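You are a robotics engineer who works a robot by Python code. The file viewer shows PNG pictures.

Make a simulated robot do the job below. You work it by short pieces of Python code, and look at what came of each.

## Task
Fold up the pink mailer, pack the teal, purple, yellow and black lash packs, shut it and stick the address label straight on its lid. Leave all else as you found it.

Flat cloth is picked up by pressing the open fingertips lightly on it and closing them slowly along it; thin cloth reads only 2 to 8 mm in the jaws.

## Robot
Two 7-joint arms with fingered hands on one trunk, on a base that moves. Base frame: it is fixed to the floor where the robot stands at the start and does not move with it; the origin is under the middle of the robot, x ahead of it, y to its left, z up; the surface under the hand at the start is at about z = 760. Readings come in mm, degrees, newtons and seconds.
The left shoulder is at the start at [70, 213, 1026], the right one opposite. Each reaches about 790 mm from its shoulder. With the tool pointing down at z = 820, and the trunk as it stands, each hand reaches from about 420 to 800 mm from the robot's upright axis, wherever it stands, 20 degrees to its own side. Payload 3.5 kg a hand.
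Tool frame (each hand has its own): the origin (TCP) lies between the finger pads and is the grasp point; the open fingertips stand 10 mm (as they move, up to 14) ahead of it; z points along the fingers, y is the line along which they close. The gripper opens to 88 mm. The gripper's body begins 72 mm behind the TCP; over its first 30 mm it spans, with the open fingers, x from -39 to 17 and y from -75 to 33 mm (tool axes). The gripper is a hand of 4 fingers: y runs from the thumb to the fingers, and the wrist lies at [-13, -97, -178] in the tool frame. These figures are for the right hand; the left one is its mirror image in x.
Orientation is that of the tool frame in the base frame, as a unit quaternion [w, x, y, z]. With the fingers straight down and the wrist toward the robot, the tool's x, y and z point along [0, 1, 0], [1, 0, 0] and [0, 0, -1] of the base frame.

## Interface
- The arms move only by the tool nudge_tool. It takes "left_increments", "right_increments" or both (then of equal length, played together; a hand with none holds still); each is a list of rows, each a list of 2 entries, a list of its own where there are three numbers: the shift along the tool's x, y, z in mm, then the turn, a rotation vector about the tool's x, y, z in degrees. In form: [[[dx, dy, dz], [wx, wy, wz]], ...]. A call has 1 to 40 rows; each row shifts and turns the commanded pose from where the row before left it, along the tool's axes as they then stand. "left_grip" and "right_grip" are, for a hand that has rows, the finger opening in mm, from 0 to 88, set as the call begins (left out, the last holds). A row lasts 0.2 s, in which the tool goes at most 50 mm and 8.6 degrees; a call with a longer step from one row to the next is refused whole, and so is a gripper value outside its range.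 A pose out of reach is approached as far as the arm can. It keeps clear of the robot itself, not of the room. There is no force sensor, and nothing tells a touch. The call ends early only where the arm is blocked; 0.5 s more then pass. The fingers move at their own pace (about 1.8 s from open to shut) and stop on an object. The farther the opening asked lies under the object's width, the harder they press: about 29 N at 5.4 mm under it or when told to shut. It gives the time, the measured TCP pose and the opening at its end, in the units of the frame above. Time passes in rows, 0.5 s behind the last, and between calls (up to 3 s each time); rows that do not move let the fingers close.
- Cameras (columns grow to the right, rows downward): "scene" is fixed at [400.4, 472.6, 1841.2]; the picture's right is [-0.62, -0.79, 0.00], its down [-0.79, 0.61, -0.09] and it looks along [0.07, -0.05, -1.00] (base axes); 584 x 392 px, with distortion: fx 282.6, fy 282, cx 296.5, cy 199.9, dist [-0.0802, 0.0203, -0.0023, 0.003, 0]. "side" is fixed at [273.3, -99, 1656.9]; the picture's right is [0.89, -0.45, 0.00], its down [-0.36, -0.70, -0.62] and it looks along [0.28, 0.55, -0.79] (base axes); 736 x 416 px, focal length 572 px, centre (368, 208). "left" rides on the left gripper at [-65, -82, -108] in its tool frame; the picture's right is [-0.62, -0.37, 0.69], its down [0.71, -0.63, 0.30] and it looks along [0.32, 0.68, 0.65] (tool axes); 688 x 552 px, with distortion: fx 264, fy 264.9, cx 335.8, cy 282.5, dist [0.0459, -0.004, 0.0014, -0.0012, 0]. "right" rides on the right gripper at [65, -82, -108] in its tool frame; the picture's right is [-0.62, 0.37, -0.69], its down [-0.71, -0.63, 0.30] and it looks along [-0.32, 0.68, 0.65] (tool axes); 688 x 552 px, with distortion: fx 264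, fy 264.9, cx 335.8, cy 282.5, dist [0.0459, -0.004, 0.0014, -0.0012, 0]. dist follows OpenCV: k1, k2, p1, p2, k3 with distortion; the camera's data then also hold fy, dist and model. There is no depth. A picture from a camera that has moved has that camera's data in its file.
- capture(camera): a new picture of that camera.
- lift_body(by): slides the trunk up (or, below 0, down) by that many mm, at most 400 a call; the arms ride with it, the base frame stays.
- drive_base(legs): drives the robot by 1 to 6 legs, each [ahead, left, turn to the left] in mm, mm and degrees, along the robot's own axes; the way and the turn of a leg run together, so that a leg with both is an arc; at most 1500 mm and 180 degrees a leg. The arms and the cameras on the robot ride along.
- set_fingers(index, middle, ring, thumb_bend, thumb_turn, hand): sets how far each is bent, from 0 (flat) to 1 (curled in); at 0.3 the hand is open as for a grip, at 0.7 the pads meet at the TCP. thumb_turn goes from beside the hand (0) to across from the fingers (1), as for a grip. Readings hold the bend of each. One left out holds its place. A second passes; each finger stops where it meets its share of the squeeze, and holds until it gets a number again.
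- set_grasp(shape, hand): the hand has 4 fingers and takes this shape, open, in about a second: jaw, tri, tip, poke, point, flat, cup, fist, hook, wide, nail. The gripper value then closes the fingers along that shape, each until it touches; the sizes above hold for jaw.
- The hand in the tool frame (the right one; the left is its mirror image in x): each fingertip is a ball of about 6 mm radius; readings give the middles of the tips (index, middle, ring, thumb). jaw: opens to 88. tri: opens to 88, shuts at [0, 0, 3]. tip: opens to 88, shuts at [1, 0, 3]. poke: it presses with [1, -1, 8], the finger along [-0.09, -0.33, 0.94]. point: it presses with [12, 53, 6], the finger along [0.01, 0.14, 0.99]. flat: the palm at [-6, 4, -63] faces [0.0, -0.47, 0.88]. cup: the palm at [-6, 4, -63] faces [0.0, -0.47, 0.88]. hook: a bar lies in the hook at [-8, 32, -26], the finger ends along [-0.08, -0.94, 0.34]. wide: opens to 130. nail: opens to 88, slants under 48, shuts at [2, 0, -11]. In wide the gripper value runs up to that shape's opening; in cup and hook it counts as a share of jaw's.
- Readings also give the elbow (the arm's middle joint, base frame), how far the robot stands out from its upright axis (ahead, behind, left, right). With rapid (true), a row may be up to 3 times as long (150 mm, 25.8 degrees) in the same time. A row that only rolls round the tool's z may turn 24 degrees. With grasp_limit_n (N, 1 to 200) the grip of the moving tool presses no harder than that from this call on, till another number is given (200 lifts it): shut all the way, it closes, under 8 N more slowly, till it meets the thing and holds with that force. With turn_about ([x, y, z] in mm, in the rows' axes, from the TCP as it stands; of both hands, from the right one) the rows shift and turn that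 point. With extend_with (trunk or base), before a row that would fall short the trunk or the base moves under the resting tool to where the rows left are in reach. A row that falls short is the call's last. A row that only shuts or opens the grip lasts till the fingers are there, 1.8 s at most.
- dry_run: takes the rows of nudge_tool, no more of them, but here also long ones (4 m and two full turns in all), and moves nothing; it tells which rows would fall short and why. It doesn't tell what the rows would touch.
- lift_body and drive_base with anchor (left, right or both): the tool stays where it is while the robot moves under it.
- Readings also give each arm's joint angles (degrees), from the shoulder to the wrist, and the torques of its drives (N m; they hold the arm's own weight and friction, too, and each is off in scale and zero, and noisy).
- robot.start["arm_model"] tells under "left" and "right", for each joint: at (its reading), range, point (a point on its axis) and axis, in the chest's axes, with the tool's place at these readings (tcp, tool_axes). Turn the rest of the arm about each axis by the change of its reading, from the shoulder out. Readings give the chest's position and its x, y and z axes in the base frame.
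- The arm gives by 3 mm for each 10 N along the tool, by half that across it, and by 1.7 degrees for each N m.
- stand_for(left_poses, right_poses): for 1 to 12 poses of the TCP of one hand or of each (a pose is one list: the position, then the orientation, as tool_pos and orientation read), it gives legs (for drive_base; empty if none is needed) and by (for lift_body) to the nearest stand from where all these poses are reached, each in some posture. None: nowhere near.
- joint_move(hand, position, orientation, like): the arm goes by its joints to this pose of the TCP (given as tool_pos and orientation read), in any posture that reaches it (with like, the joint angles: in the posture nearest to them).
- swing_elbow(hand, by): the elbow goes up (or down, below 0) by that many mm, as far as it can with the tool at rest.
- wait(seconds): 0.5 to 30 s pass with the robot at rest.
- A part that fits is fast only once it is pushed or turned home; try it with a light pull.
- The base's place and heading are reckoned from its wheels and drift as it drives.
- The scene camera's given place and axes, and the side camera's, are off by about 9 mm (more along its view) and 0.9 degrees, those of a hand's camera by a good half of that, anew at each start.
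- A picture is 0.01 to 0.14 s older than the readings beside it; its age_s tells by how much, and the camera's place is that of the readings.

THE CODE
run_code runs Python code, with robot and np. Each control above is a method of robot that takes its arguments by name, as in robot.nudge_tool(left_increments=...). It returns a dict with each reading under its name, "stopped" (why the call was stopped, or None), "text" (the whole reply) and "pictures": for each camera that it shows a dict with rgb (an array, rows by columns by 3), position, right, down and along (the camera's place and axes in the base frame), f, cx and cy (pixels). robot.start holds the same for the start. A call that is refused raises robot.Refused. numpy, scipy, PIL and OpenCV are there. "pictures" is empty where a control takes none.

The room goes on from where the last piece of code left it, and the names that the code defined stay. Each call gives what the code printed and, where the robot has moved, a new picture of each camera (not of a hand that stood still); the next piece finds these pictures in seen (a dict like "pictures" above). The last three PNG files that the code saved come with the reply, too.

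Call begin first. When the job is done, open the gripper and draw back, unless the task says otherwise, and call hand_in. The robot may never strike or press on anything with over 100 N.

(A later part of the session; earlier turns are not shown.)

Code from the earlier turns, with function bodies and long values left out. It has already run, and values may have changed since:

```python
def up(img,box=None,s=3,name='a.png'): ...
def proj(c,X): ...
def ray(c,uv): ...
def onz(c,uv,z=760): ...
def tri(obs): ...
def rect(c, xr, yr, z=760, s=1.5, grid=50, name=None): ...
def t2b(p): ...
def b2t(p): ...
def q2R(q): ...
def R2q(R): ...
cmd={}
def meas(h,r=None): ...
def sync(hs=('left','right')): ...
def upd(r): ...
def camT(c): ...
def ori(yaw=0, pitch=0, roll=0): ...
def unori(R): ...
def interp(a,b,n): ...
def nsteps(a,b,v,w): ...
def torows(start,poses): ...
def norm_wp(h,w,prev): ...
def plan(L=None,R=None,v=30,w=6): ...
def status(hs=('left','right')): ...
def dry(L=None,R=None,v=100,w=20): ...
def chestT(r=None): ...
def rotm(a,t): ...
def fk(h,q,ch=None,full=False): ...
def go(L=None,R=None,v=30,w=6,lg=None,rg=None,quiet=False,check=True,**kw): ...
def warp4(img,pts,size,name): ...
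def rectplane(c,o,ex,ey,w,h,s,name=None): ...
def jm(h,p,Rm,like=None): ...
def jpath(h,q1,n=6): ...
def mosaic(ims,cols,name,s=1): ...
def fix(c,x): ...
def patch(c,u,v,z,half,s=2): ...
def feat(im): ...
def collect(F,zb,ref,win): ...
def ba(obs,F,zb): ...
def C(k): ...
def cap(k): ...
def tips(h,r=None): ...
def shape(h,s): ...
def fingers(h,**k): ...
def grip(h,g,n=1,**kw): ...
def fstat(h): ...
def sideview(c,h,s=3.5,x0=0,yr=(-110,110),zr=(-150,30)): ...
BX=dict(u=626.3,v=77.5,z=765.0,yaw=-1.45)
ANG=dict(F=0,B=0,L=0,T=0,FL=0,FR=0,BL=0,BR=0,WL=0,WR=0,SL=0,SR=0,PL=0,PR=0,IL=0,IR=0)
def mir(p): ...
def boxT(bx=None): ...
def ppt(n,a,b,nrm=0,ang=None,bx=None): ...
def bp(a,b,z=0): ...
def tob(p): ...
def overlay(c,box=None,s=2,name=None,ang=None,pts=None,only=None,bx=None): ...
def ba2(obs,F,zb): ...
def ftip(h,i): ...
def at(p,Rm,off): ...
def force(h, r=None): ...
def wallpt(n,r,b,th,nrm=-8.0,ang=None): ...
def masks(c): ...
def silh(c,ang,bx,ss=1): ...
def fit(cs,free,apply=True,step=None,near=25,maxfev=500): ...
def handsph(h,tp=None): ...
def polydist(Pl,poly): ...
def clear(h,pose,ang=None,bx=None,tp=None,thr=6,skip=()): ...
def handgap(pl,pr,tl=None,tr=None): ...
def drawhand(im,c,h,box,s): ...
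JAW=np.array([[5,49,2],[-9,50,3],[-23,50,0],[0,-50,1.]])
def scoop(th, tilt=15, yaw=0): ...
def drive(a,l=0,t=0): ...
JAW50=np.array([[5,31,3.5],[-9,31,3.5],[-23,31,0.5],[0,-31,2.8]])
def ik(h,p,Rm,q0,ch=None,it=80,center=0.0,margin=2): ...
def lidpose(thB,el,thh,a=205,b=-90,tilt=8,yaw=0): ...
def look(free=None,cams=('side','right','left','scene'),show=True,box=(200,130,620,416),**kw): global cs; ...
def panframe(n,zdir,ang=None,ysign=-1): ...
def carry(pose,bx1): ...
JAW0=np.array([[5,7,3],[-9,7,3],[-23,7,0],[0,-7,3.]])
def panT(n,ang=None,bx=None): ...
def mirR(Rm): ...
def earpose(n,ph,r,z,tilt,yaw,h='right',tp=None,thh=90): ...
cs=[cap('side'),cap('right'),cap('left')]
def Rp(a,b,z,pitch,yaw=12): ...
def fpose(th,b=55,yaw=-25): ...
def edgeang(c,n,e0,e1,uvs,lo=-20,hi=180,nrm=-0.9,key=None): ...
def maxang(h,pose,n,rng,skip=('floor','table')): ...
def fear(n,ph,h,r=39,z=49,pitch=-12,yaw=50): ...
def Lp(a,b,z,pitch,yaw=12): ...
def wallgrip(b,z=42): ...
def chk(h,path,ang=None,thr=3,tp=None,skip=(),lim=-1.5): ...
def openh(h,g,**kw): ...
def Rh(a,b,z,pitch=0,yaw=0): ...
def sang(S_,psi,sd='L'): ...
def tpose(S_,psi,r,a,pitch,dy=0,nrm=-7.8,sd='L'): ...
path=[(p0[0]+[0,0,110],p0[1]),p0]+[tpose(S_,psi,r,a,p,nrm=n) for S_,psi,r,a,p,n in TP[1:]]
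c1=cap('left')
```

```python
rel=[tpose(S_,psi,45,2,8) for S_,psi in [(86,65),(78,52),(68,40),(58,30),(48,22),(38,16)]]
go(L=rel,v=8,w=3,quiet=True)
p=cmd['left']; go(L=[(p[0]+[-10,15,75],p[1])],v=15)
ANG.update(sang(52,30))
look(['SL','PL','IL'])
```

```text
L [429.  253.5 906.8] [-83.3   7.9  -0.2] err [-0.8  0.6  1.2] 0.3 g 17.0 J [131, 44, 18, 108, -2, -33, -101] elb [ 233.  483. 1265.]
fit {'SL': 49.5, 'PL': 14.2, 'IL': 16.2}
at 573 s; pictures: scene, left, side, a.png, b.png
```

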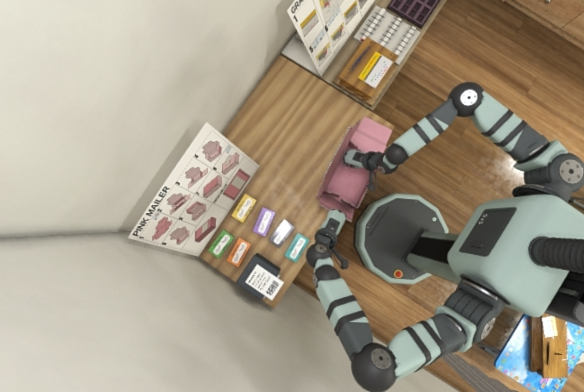

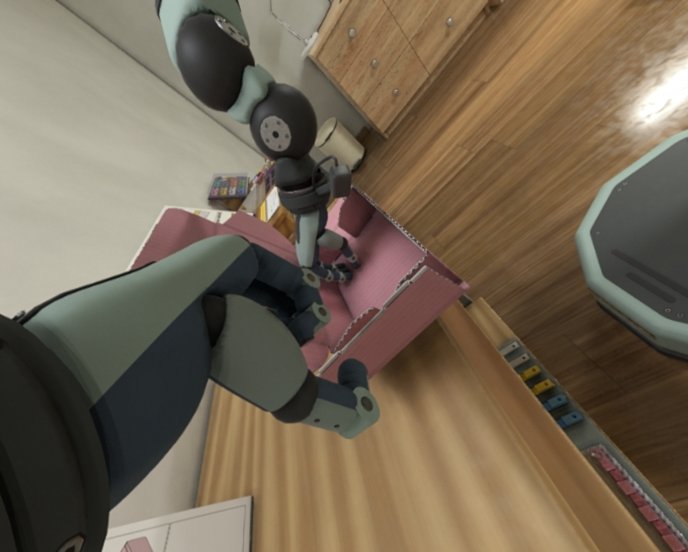

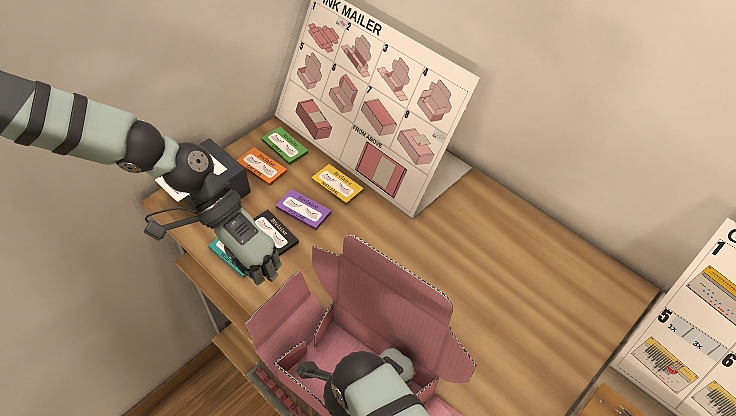

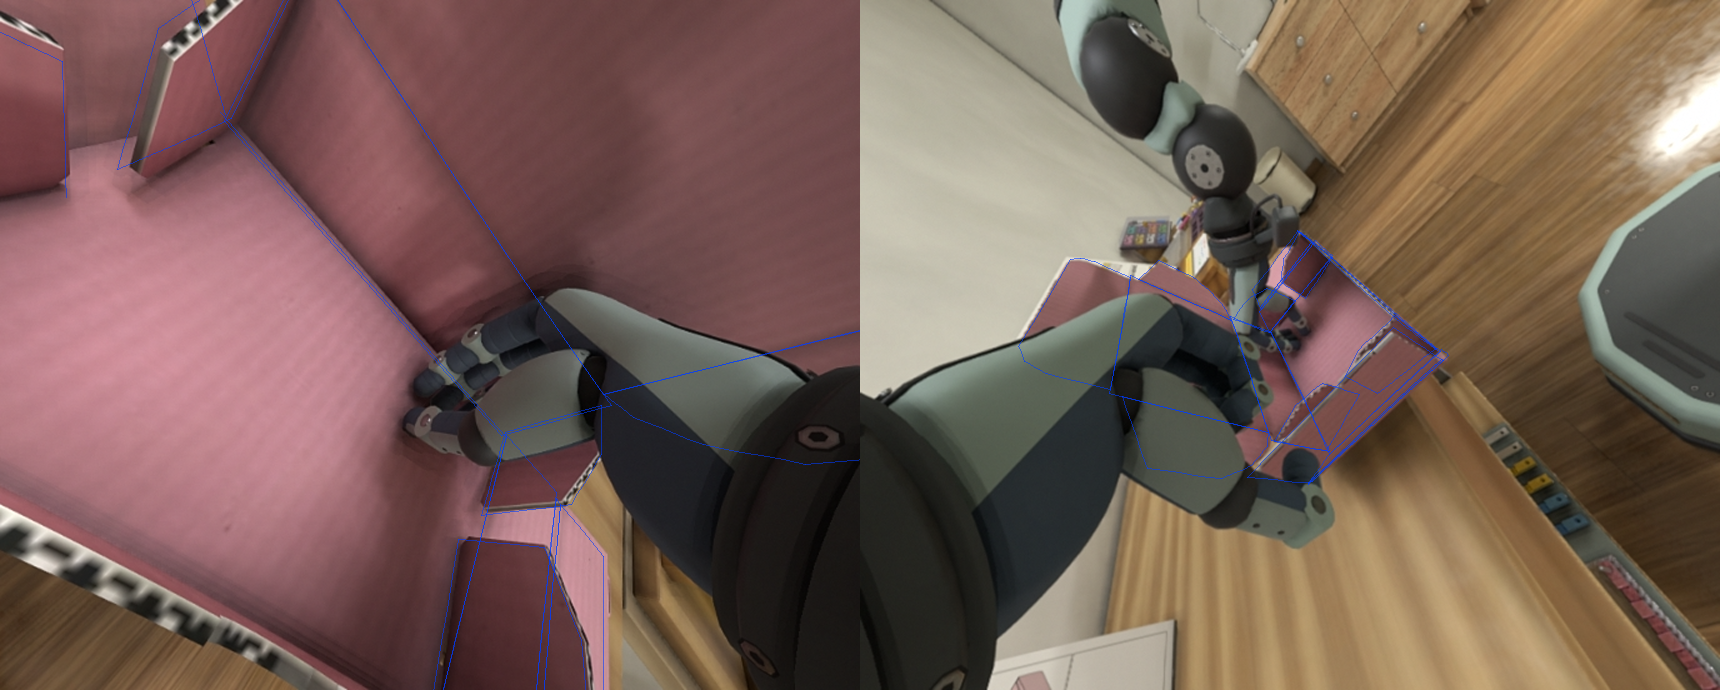

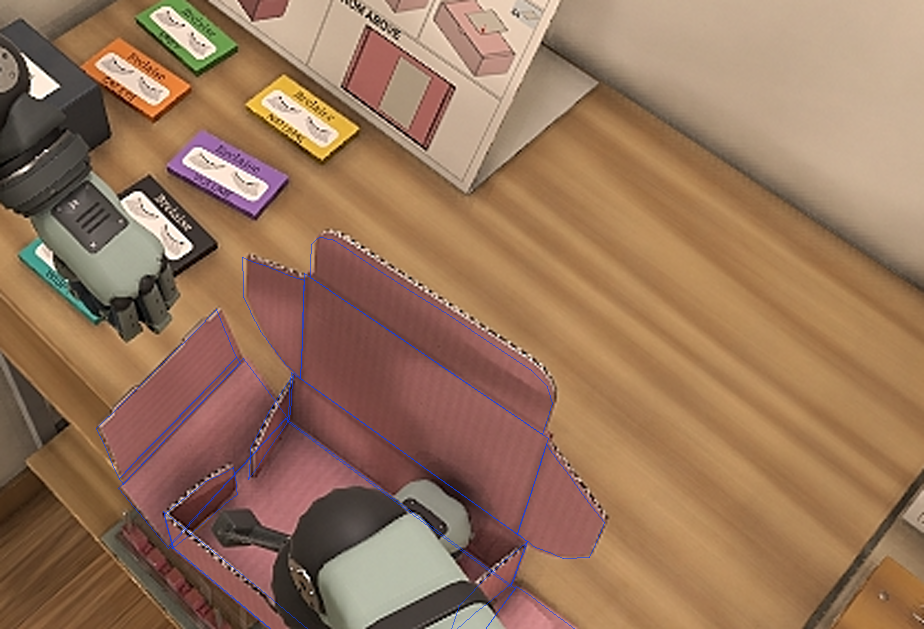

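```python
p=cmd['left']; go(L=[(p[0]+[0,15,25],p[1])],v=15,quiet=True)
fingers('left',index=.3,middle=.3,ring=.3); upd(robot.wait(seconds=1)); shape('left','jaw'); upd(robot.wait(seconds=1)); openh('left',49); fstat('left')
look(['SL','PL','IL','L'],show=False); ANG['B']=85; fit(cs,['L','WL','WR'])
def jtips(w,h='left'):
    t=JAW0+(JAW50-JAW0)*(w-2)/48 if w<=50 else JAW50+(JAW-JAW50)*(w-50)/38
    return t*([-1,1,1] if h=='left' else 1)
def fpose2(S_,psi,r,w,pitch,a=-8,sd='L',nrm=-7.8):
    sg=1 if sd=='L' else -1
    return at(ppt('I'+sd,a,sg*(178.5+r),nrm,sang(S_,psi,sd)),ori(BX['yaw']-sg*90,pitch),np.array([0,w/2+6,3.]))
def gpose(psi,r,zt,a=-8,sd='L',gap=0,S_=90):
    sg=1 if sd=='L' else -1; an=sang(S_,psi,sd)
    f=ppt('I'+sd,a,sg*(178.5+r),-7.8,an); t=ppt('S'+sd,a,sg*(109+zt),-7.8-gap,an)
    d=tob(f)-tob(t); D=np.linalg.norm(d); pitch=np.degrees(np.arcsin(d[2]/D))
    return at((f+t)/2,ori(BX['yaw']-sg*90,pitch),np.array([0,0,3.])),D-12,pitch,tob(f).round(1)
for psi,r,zt in [(90,42,46),(100,42,45),(110,42,43),(120,42,41),(130,42,38),(140,42,35),(150,42,32),(158,42,30),(165,42,28),(172,41,27),(180,40,26)]:
    ps,w,pt,f=gpose(psi,r,zt); print(psi,round(w,1),round(pt,1),f,clear('left',ps,sang(90,psi),tp=jtips(w),thr=4),handgap(ps,cmd['right'],jtips(w)))
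for S_,psi,r,n,pt in [(49.5,30,42,-25,35),(49.5,30,42,-9,35),(60,32,42,-7.8,32),(75,35,42,-7.8,30),(90,40,42,-7.8,27),(90,65,42,-7.8,27),(90,90,42,-7.8,27)]:
    ps=fpose2(S_,psi,r,49,pt,nrm=n); print(S_,psi,ps[0].round(),clear('left',ps,sang(S_,psi),tp=jtips(49),thr=6),handgap(ps,cmd['right'],jtips(49)))
```

```text
left jaw 49.5 [0.48, 0.47, 0.47, 0.47, 1.0] [[-5.0, 30.1, 2.8], [8.7, 31.1, 3.2], [22.7, 30.8, -0.5], [0.7, -30.6, 3.0]]
fit {'SL': 50.1, 'PL': 13.7, 'IL': 15.9, 'L': 3.1}
fit {'L': -2.4, 'WL': -4.7, 'WR': 11.8}
90 48.5 28.0 [-8.  62.4 73.4] {'thumbtip/SL': 0, 'indextip/IL': 0, 'middletip/IL': 0, 'ringtip/IL': 2} (32, 'index', 'cam')
100 46.5 21.7 [-8.  61.5 65.6] {'thumbtip/SL': 0, 'indextip/IL': 0, 'middletip/IL': 0, 'ringtip/IL': 2} (30, 'index', 'cam')
110 44.2 16.3 [-8.  61.9 57.8] {'thumbtip/SL': 0, 'indextip/IL': 0, 'middletip/IL': 0, 'ringtip/IL': 2} (31, 'index', 'cam')
120 41.2 11.0 [-8.  63.6 50.1] {'thumbtip/SL': 0, 'indextip/IL': 0, 'middletip/IL': 0, 'ringtip/IL': 2} (32, 'index', 'cam')
130 37.6 6.9 [-8.  66.6 43. ] {'thumbtip/SL': 0, 'indextip/IL': 0, 'middletip/IL': 0, 'ringtip/IL': 2} (31, 'palm', 'cam')
140 33.2 3.1 [-8.  70.7 36.4] {'thumbtip/SL': 0, 'indextip/IL': 0, 'middletip/IL': 0, 'ringtip/IL': 2} (30, 'palm', 'cam')
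150 28.0 -0.4 [-8.  75.8 30.7] {'thumbtip/SL': 0, 'indextip/IL': 0, 'middletip/IL': 0, 'ringtip/IL': 1} (29, 'palm', 'cam')
158 23.3 -3.5 [-8.  80.6 26.8] {'thumb/SL': 4, 'thumbtip/SL': 0, 'indextip/IL': 0, 'middletip/IL': 0, 'ringtip/IL': 1} (30, 'palm', 'cam')
165 18.8 -5.5 [-8.  85.1 24. ] {'middletip/BL': 4, 'ringtip/BL': 4, 'thumb/SL': 4, 'thumbtip/SL': 0, 'indextip/IL': 0, 'middletip/IL': 0, 'ringtip/IL': 1} (31, 'palm', 'cam')
172 13.9 -7.1 [-8.  90.1 22.8] {'indextip/FL': 2, 'middletip/FL': 2, 'middletip/BL': 0, 'ringtip/BL': -1, 'thumb/SL': 4, 'thumbtip/SL': 0, 'thumb/PL': 4, 'indextip/IL': 0, 'middletip/IL': 0, 'ringtip/IL': 1} (32, 'palm', 'cam')
180 8.3 -8.5 [-8.  95.7 22. ] {'indextip/FL': -4, 'index/FL': 2, 'middletip/FL': -2, 'middle/FL': 2, 'middletip/BL': -1, 'middle/BL': 0, 'ringtip/BL': -7, 'ring/BL': 0, 'thumb/SL': 4, 'thumbtip/SL': 0, 'thumb/PL': 4, 'indextip/IL': 0, 'middletip/IL': 0, 'ringtip/IL': 0} (33, 'palm', 'cam')
49.5 30 [424. 283. 838.] {} (137, 'index', 'cam')
49.5 30 [426. 267. 841.] {'index/IL': 0, 'indextip/IL': 1, 'middle/IL': 0, 'middletip/IL': 1, 'ring/IL': -3, 'ringtip/IL': 2} (122, 'index', 'cam')
60 32 [428. 247. 851.] {'index/IL': 1, 'indextip/IL': 0, 'middle/IL': 1, 'middletip/IL': 0, 'ring/IL': -1, 'ringtip/IL': 1} (101, 'index', 'cam')
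75 35 [432. 217. 858.] {'indextip/IL': 0, 'index/IL': 3, 'middletip/IL': 0, 'middle/IL': 3, 'ring/IL': 4, 'ringtip/IL': 2} (73, 'index', 'cam')
90 40 [436. 186. 856.] {'indextip/IL': 0, 'index/IL': 6, 'middletip/IL': 0, 'middle/IL': 6, 'ringtip/IL': 2} (46, 'index', 'cam')
90 65 [437. 172. 843.] {'indextip/IL': 0, 'middletip/IL': 0, 'ringtip/IL': 3} (36, 'index', 'cam')
90 90 [438. 164. 825.] {'thumbtip/SL': 1, 'indextip/IL': 0, 'middletip/IL': 0, 'ringtip/IL': 2} (31, 'index', 'cam')
at 580 s; pictures: scene, left, side
```

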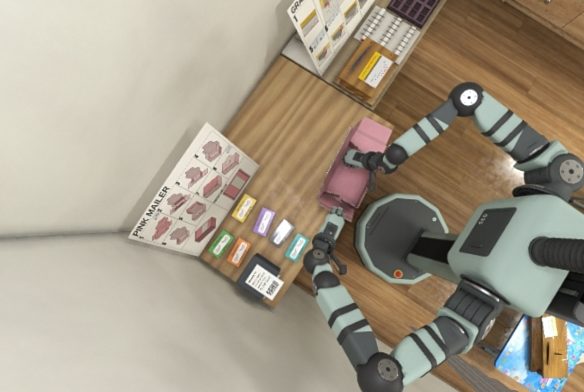

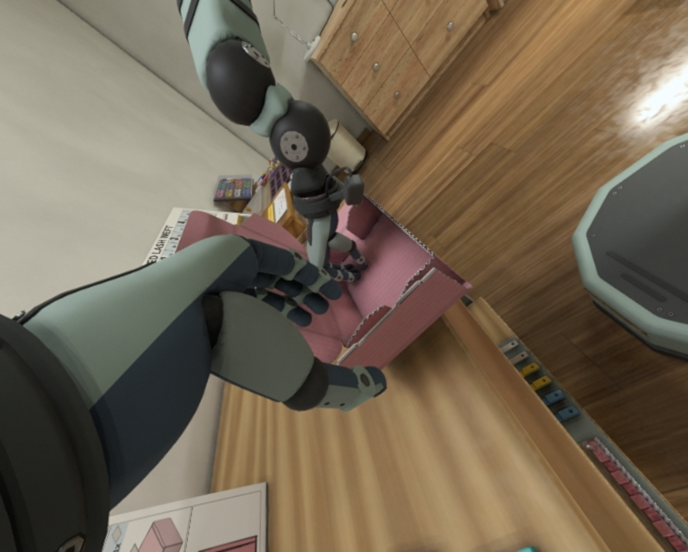

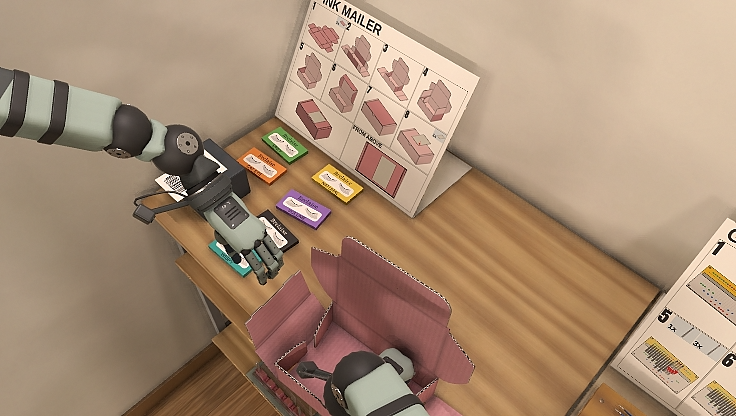

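```python
p0=fpose2(49.5,30,44,49,33,nrm=-25)
pa=[(p0[0]+[0,5,45],p0[1]),p0]
chk('left',pa)
pb=[fpose2(S_,psi,r,49,pt,nrm=n) for S_,psi,r,n,pt in [(49.5,30,44,-9,33),(60,33,44,-7.8,32),(75,38,43,-7.8,30),(89,45,42,-7.8,28),(90,65,42,-7.8,28)]]
dry(L=pa+pb)
go(L=pa,v=15,w=5,quiet=True)
go(L=pb,v=7,w=3)
ANG.update(sang(90,65)); look()
```

```text
chk left {}
every row is in reach
left fingertips at the last pose, as now bent (base frame): [[371.0, 268.0, 856.0], [384.0, 273.0, 857.0], [396.0, 280.0, 859.0], [353.0, 319.0, 828.0]]
L [437.2 171.5 845.5] [-83.   28.1  -0.2] err [-0.2  0.1  2.8] 0.3 g 49.0 J [101, 44, 32, 98, -22, -30, -103] elb [ 273.  479. 1161.]
at 588 s; pictures: scene, left, side, a.png, b.png
```

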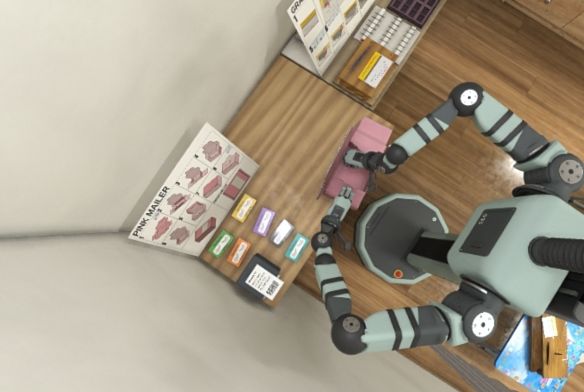

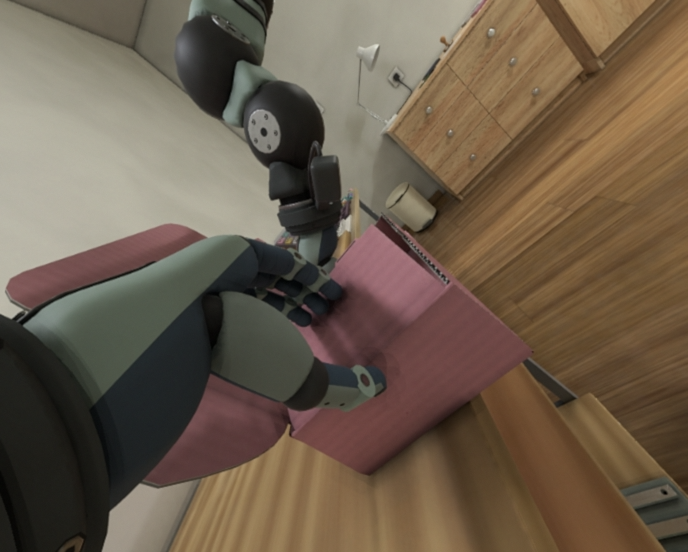

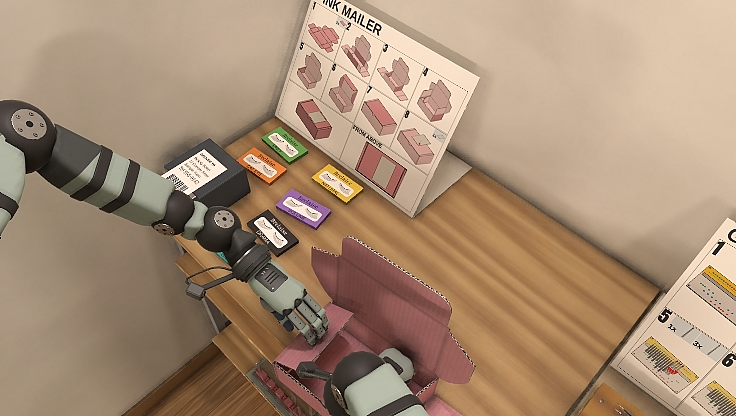

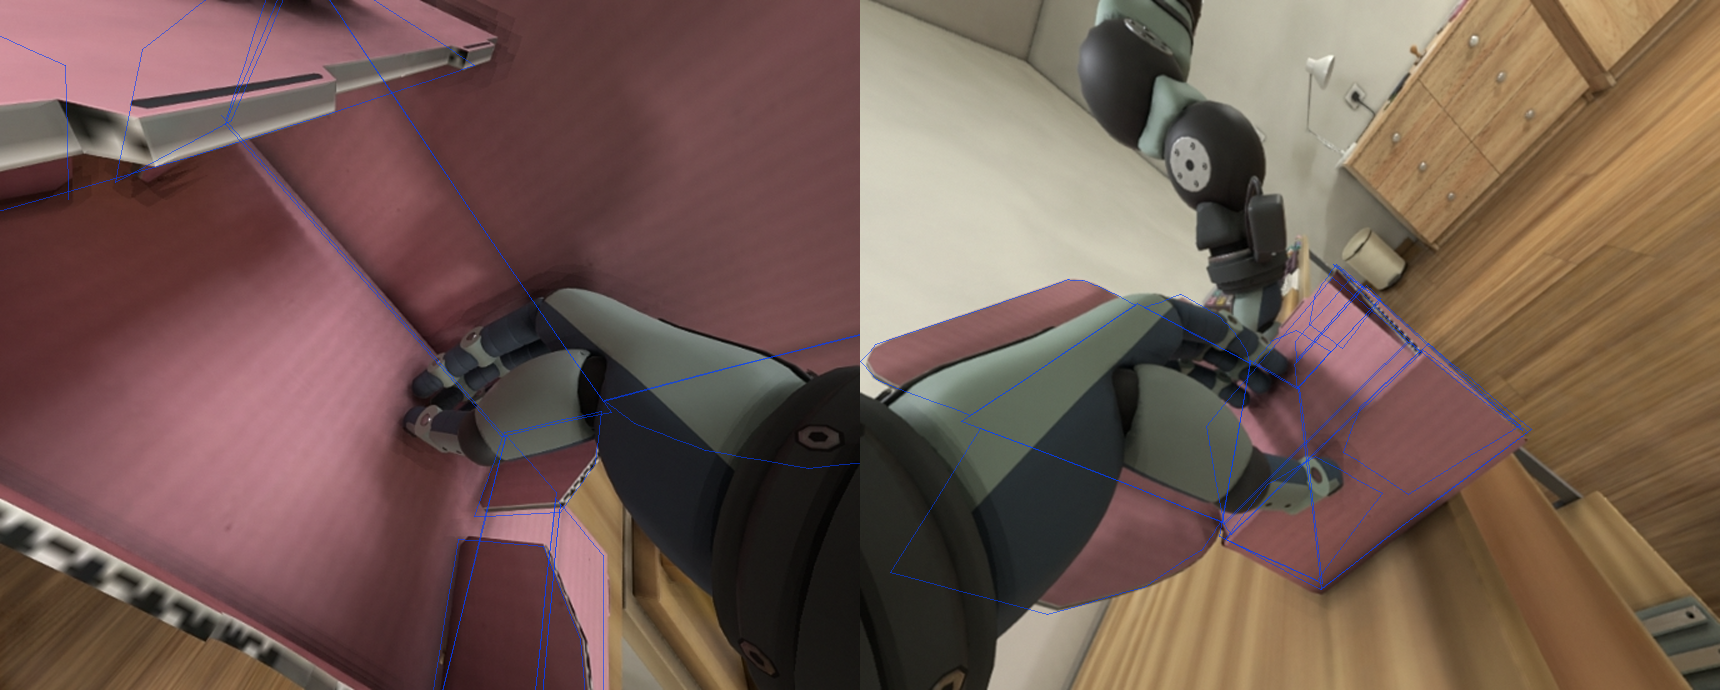

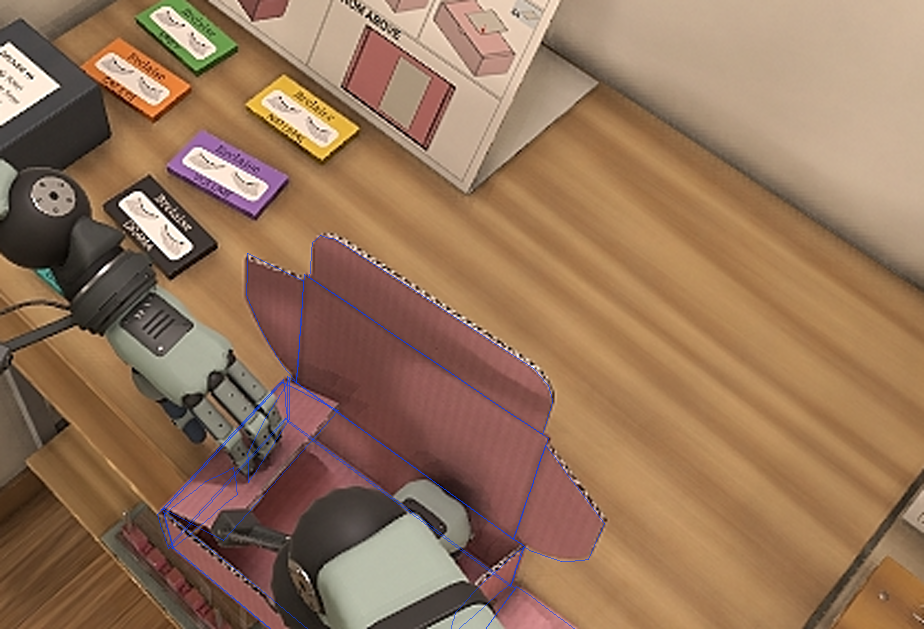

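```python
def gstep(psi,r,zt,sd='L',gap=0,dw=0,dz=-1.5,v=4,**kw):
    ps,w,pt,f=gpose(psi,r,zt,sd=sd,gap=gap,**kw); h='left' if sd=='L' else 'right'
    ps=(ps[0]+[0,0,dz],ps[1]); g=w+dw
    a={sd:[ps]}
    if abs(g-GW[h])>=3: a['lg' if sd=='L' else 'rg']=float(g); GW[h]=g
    go(v=v,w=2.5,**a); ANG.update(sang(90,psi,sd)); print('  psi',psi,'cmd w',round(GW[h],1),'tips',[tob(t).round(1).tolist() for t in tips(h)[[1,3]]])
GW={'left':49,'right':6}
gstep(90,42,46,gap=1)
gstep(110,42,43,gap=0.5)
look()
```

```text
L [437.7 163.4 826.1] [-83.   28.   -0.3] err [-0.7 -0.4  2.7] 0.5 g 48.3 J [97, 42, 33, 96, -24, -28, -104] elb [ 283.  467. 1149.]
  psi 90 cmd w 49 tips [[0.4, 62.2, 74.9], [-8.1, 116.3, 46.1]]
L [437.6 162.7 817.5] [-83.   16.5  -0.1] err [-0.9 -0.1  3.2] 0.3 g 45.6 J [104, 36, 30, 100, -15, -22, -102] elb [ 293.  446. 1179.]
  psi 110 cmd w 44.7 tips [[0.4, 61.1, 59.2], [-8.6, 117.2, 44.3]]
at 591 s; pictures: scene, right, left, side, a.png, b.png
```

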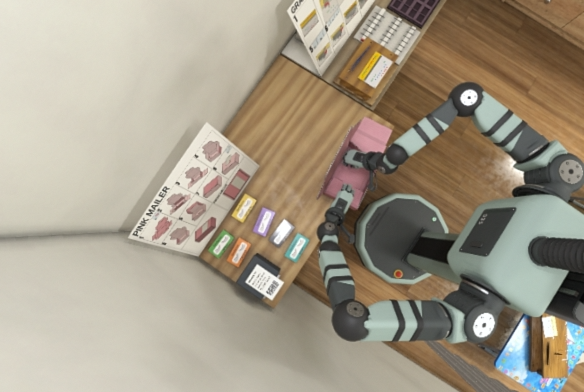

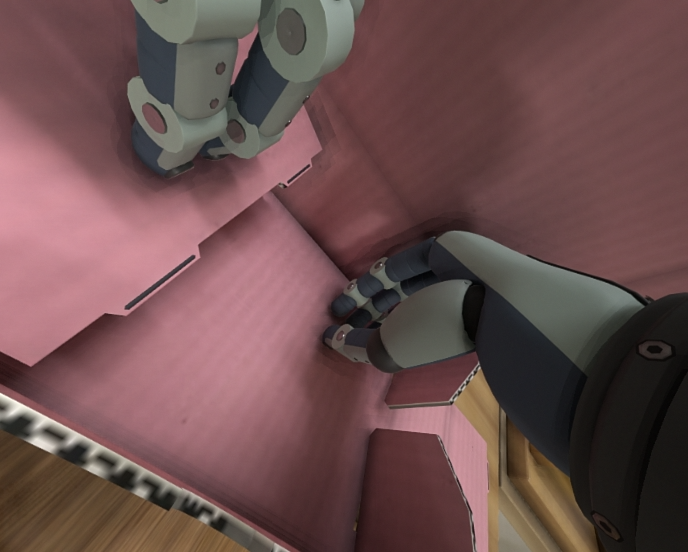

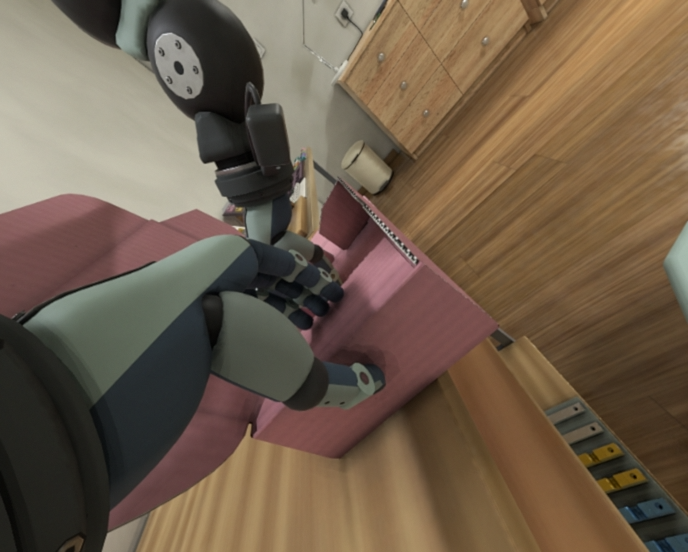

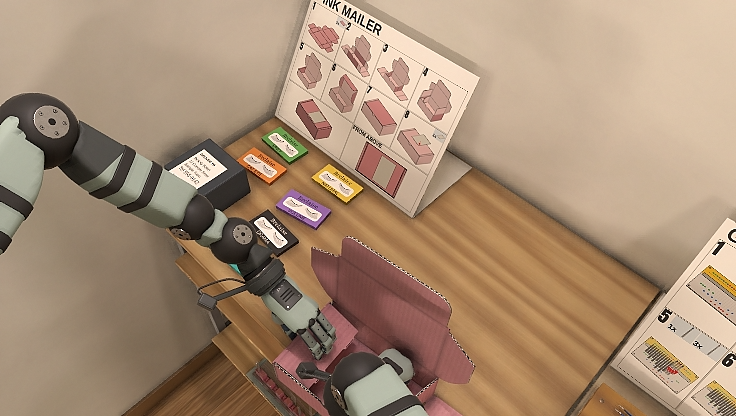

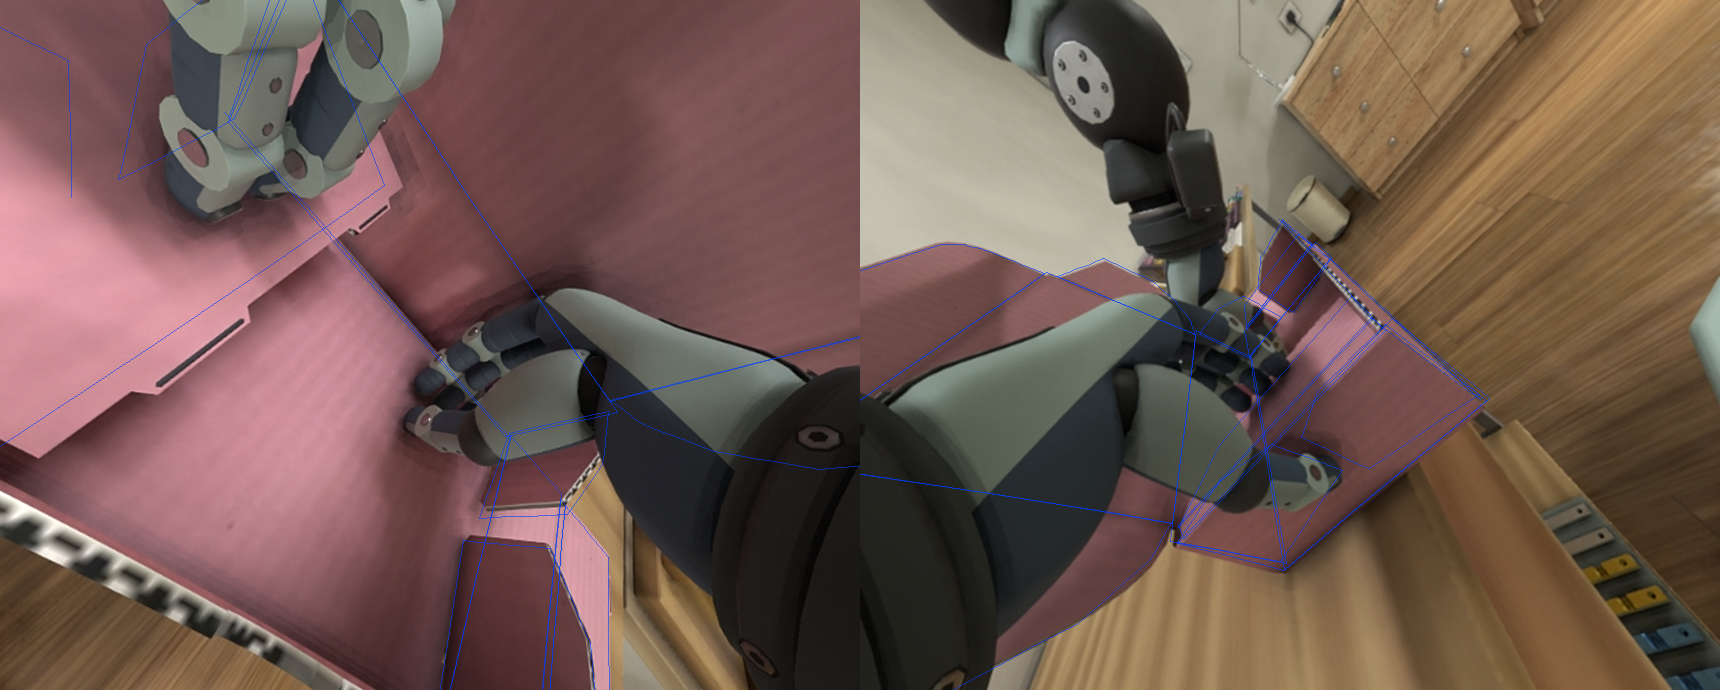

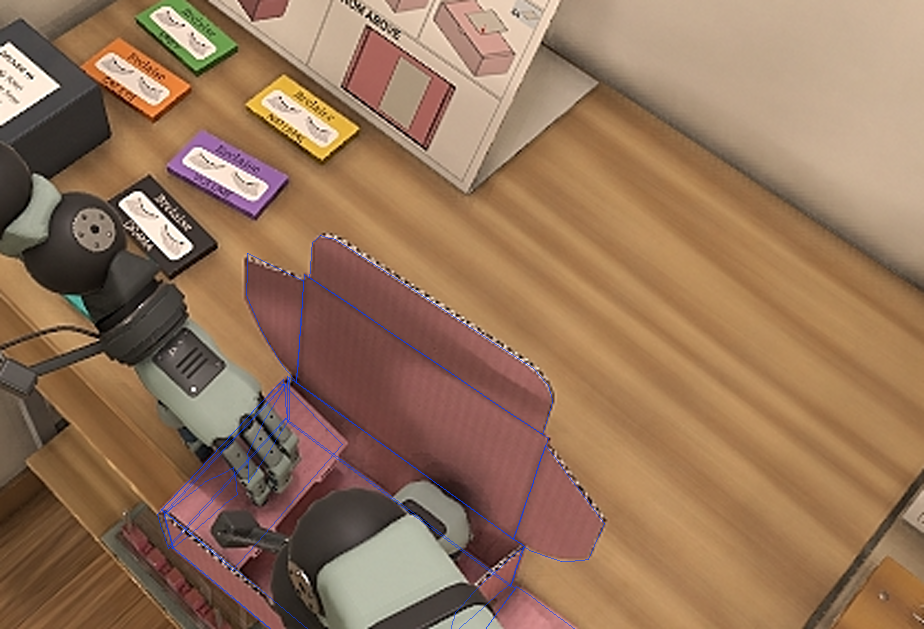

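```python
go(R=[Rp(25,-45,-1,7,0)],v=5,w=2)
ANG.update(B=88,L=0)
gstep(125,42,40); gstep(138,42,36)
c1=cap('right')
gstep(150,42,32)
look(['B','L'])
overlay(c1,None,1.25,'c.png',ang=sang(90,138))
```

```text
R [487.3  39.6 773.7] [6.2 7.2 0.7] err [0.8 2.  8.7] 1.0 g 5.6 J [88, 16, 61, 101, 47, 50, -20] elb [ 342. -197. 1116.]
L [436.6 164.  809.1] [-83.    8.3  -0.4] err [-1.7  0.4  1.9] 0.4 g 35.4 J [106, 32, 30, 100, -7, -18, -100] elb [ 303.  430. 1193.]
  psi 125 cmd w 39.4 tips [[-0.8, 67.2, 46.5], [-9.6, 112.6, 41.6]]
L [437.7 165.4 802.8] [-83.2   3.4  -0. ] err [-0.4 -0.4  2. ] 0.1 g 32.9 J [108, 29, 29, 100, -4, -16, -98] elb [ 313.  411. 1205.]
  psi 138 cmd w 34.1 tips [[0.5, 70.0, 38.1], [-8.3, 114.1, 37.1]]
L [436.7 168.5 798.5] [-83.4  -0.3  -0.4] err [-1.1 -0.   3.1] 0.5 g 28.5 J [108, 26, 29, 100, -1, -16, -97] elb [ 315.  404. 1205.]
  psi 150 cmd w 28.0 tips [[0.1, 76.8, 31.5], [-9.1, 113.4, 33.0]]
fit {'B': 86.7, 'L': 0.3}
at 596 s; pictures: scene, right, left, side, a.png, b.png, c.png
```

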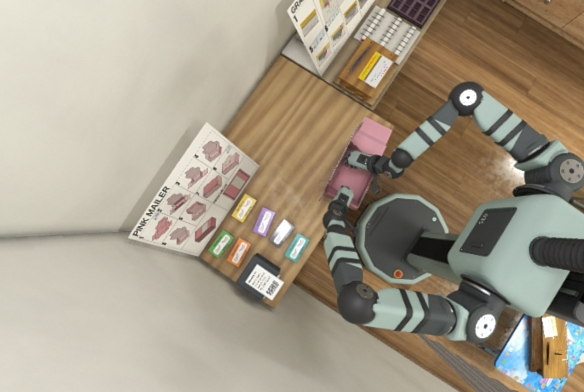

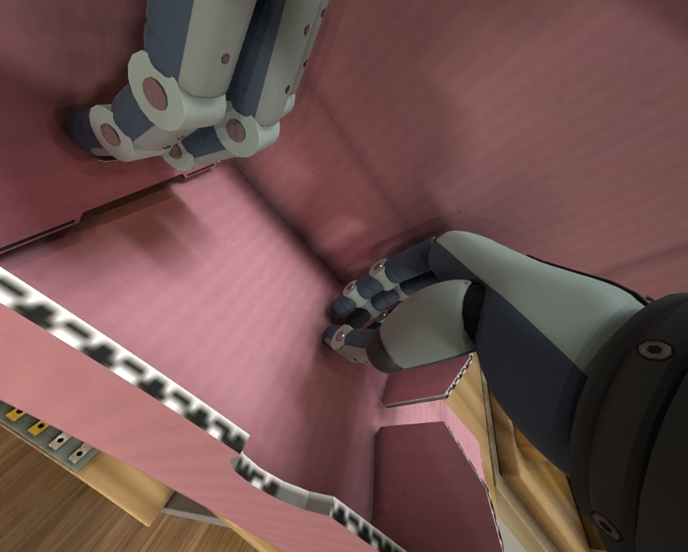

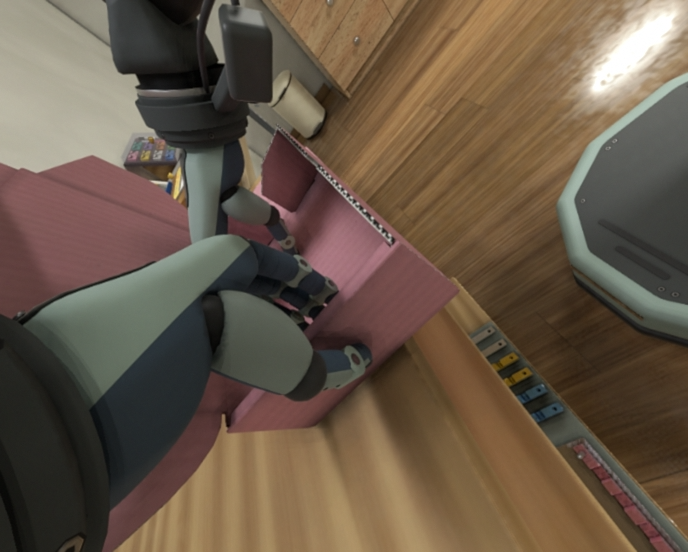

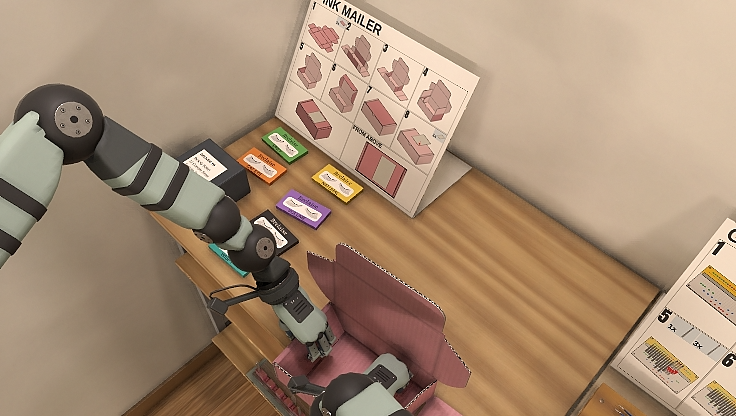

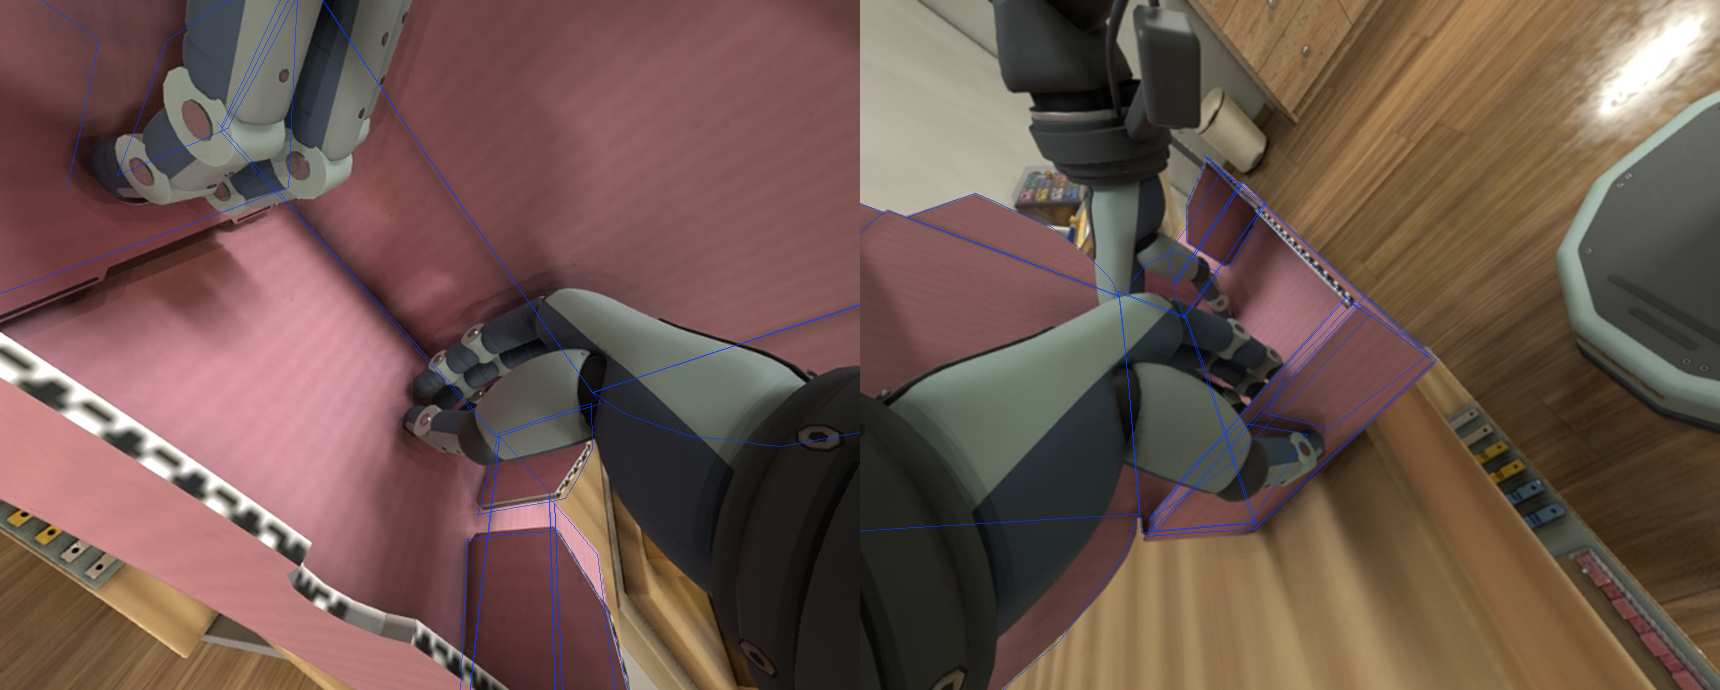

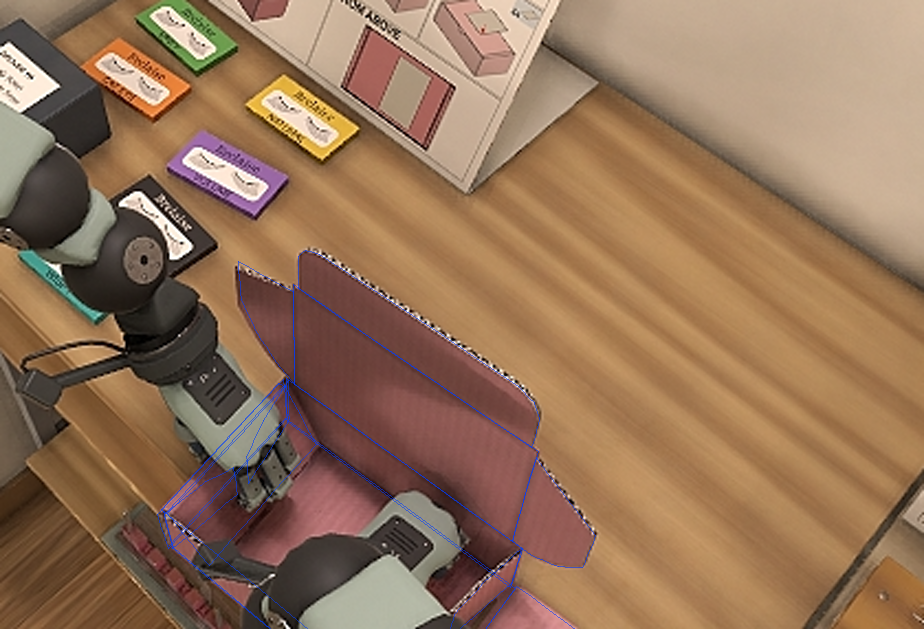

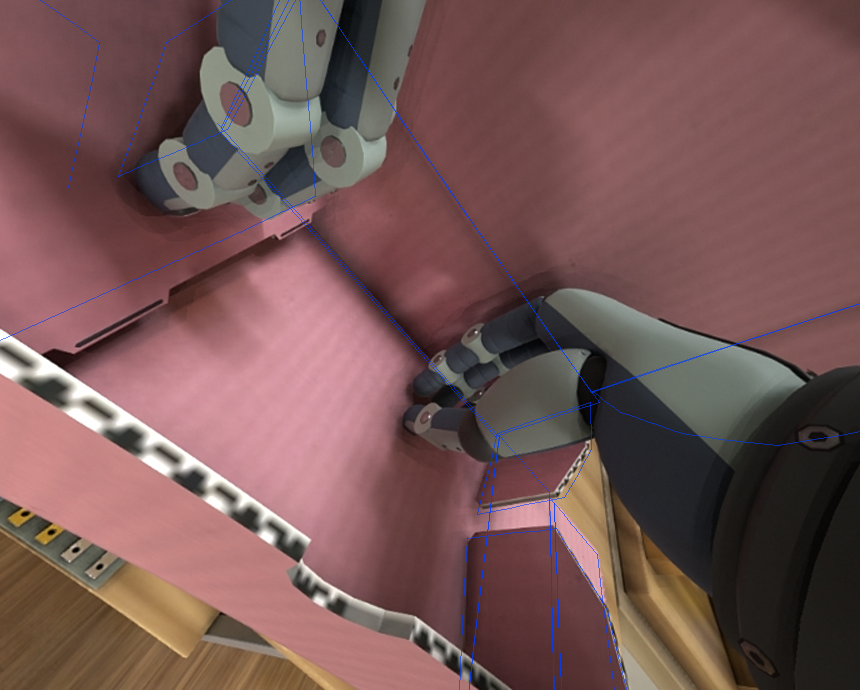

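```python
BX['v']-=2
gstep(158,42,30); c1=cap('right')
gstep(165,41,28); c2=cap('right')
gstep(172,40,27); 
look()
mosaic([up(c1,(0,0,344,300),2.5) if False else overlay(c1,(0,40,344,320),2.5,only=[]),overlay(c2,(0,40,344,320),2.5,only=[]),overlay(cs[1],(0,40,344,320),2.5,only=[])],2,'c.png')
```

```text
L [437.2 168.7 796.6] [-83.2  -3.3   0. ] err [-0.3 -0.1  4.2] 0.3 g 21.4 J [109, 24, 28, 100, 1, -15, -95] elb [ 314.  392. 1213.]
  psi 158 cmd w 23.3 tips [[0.1, 83.1, 31.1], [-8.0, 114.3, 32.4]]
L [436.5 170.4 793.7] [-83.3  -3.5  -0.3] err [-0.8 -0.7  3.2] 0.5 g 19.2 J [109, 24, 28, 100, 1, -15, -95] elb [ 316.  393. 1210.]
  psi 165 cmd w 18.5 tips [[-0.1, 84.1, 26.4], [-9.5, 115.0, 29.2]]
L [435.7 171.7 795.6] [-83.6  -4.1  -0.1] err [-1.2 -1.7  6.2] 0.9 g 16.5 J [109, 24, 28, 100, 2, -15, -95] elb [ 316.  389. 1212.]
  psi 172 cmd w 13.7 tips [[-0.2, 86.6, 29.5], [-9.7, 115.3, 31.2]]
at 599 s; pictures: scene, left, side, a.png, b.png, c.png
```

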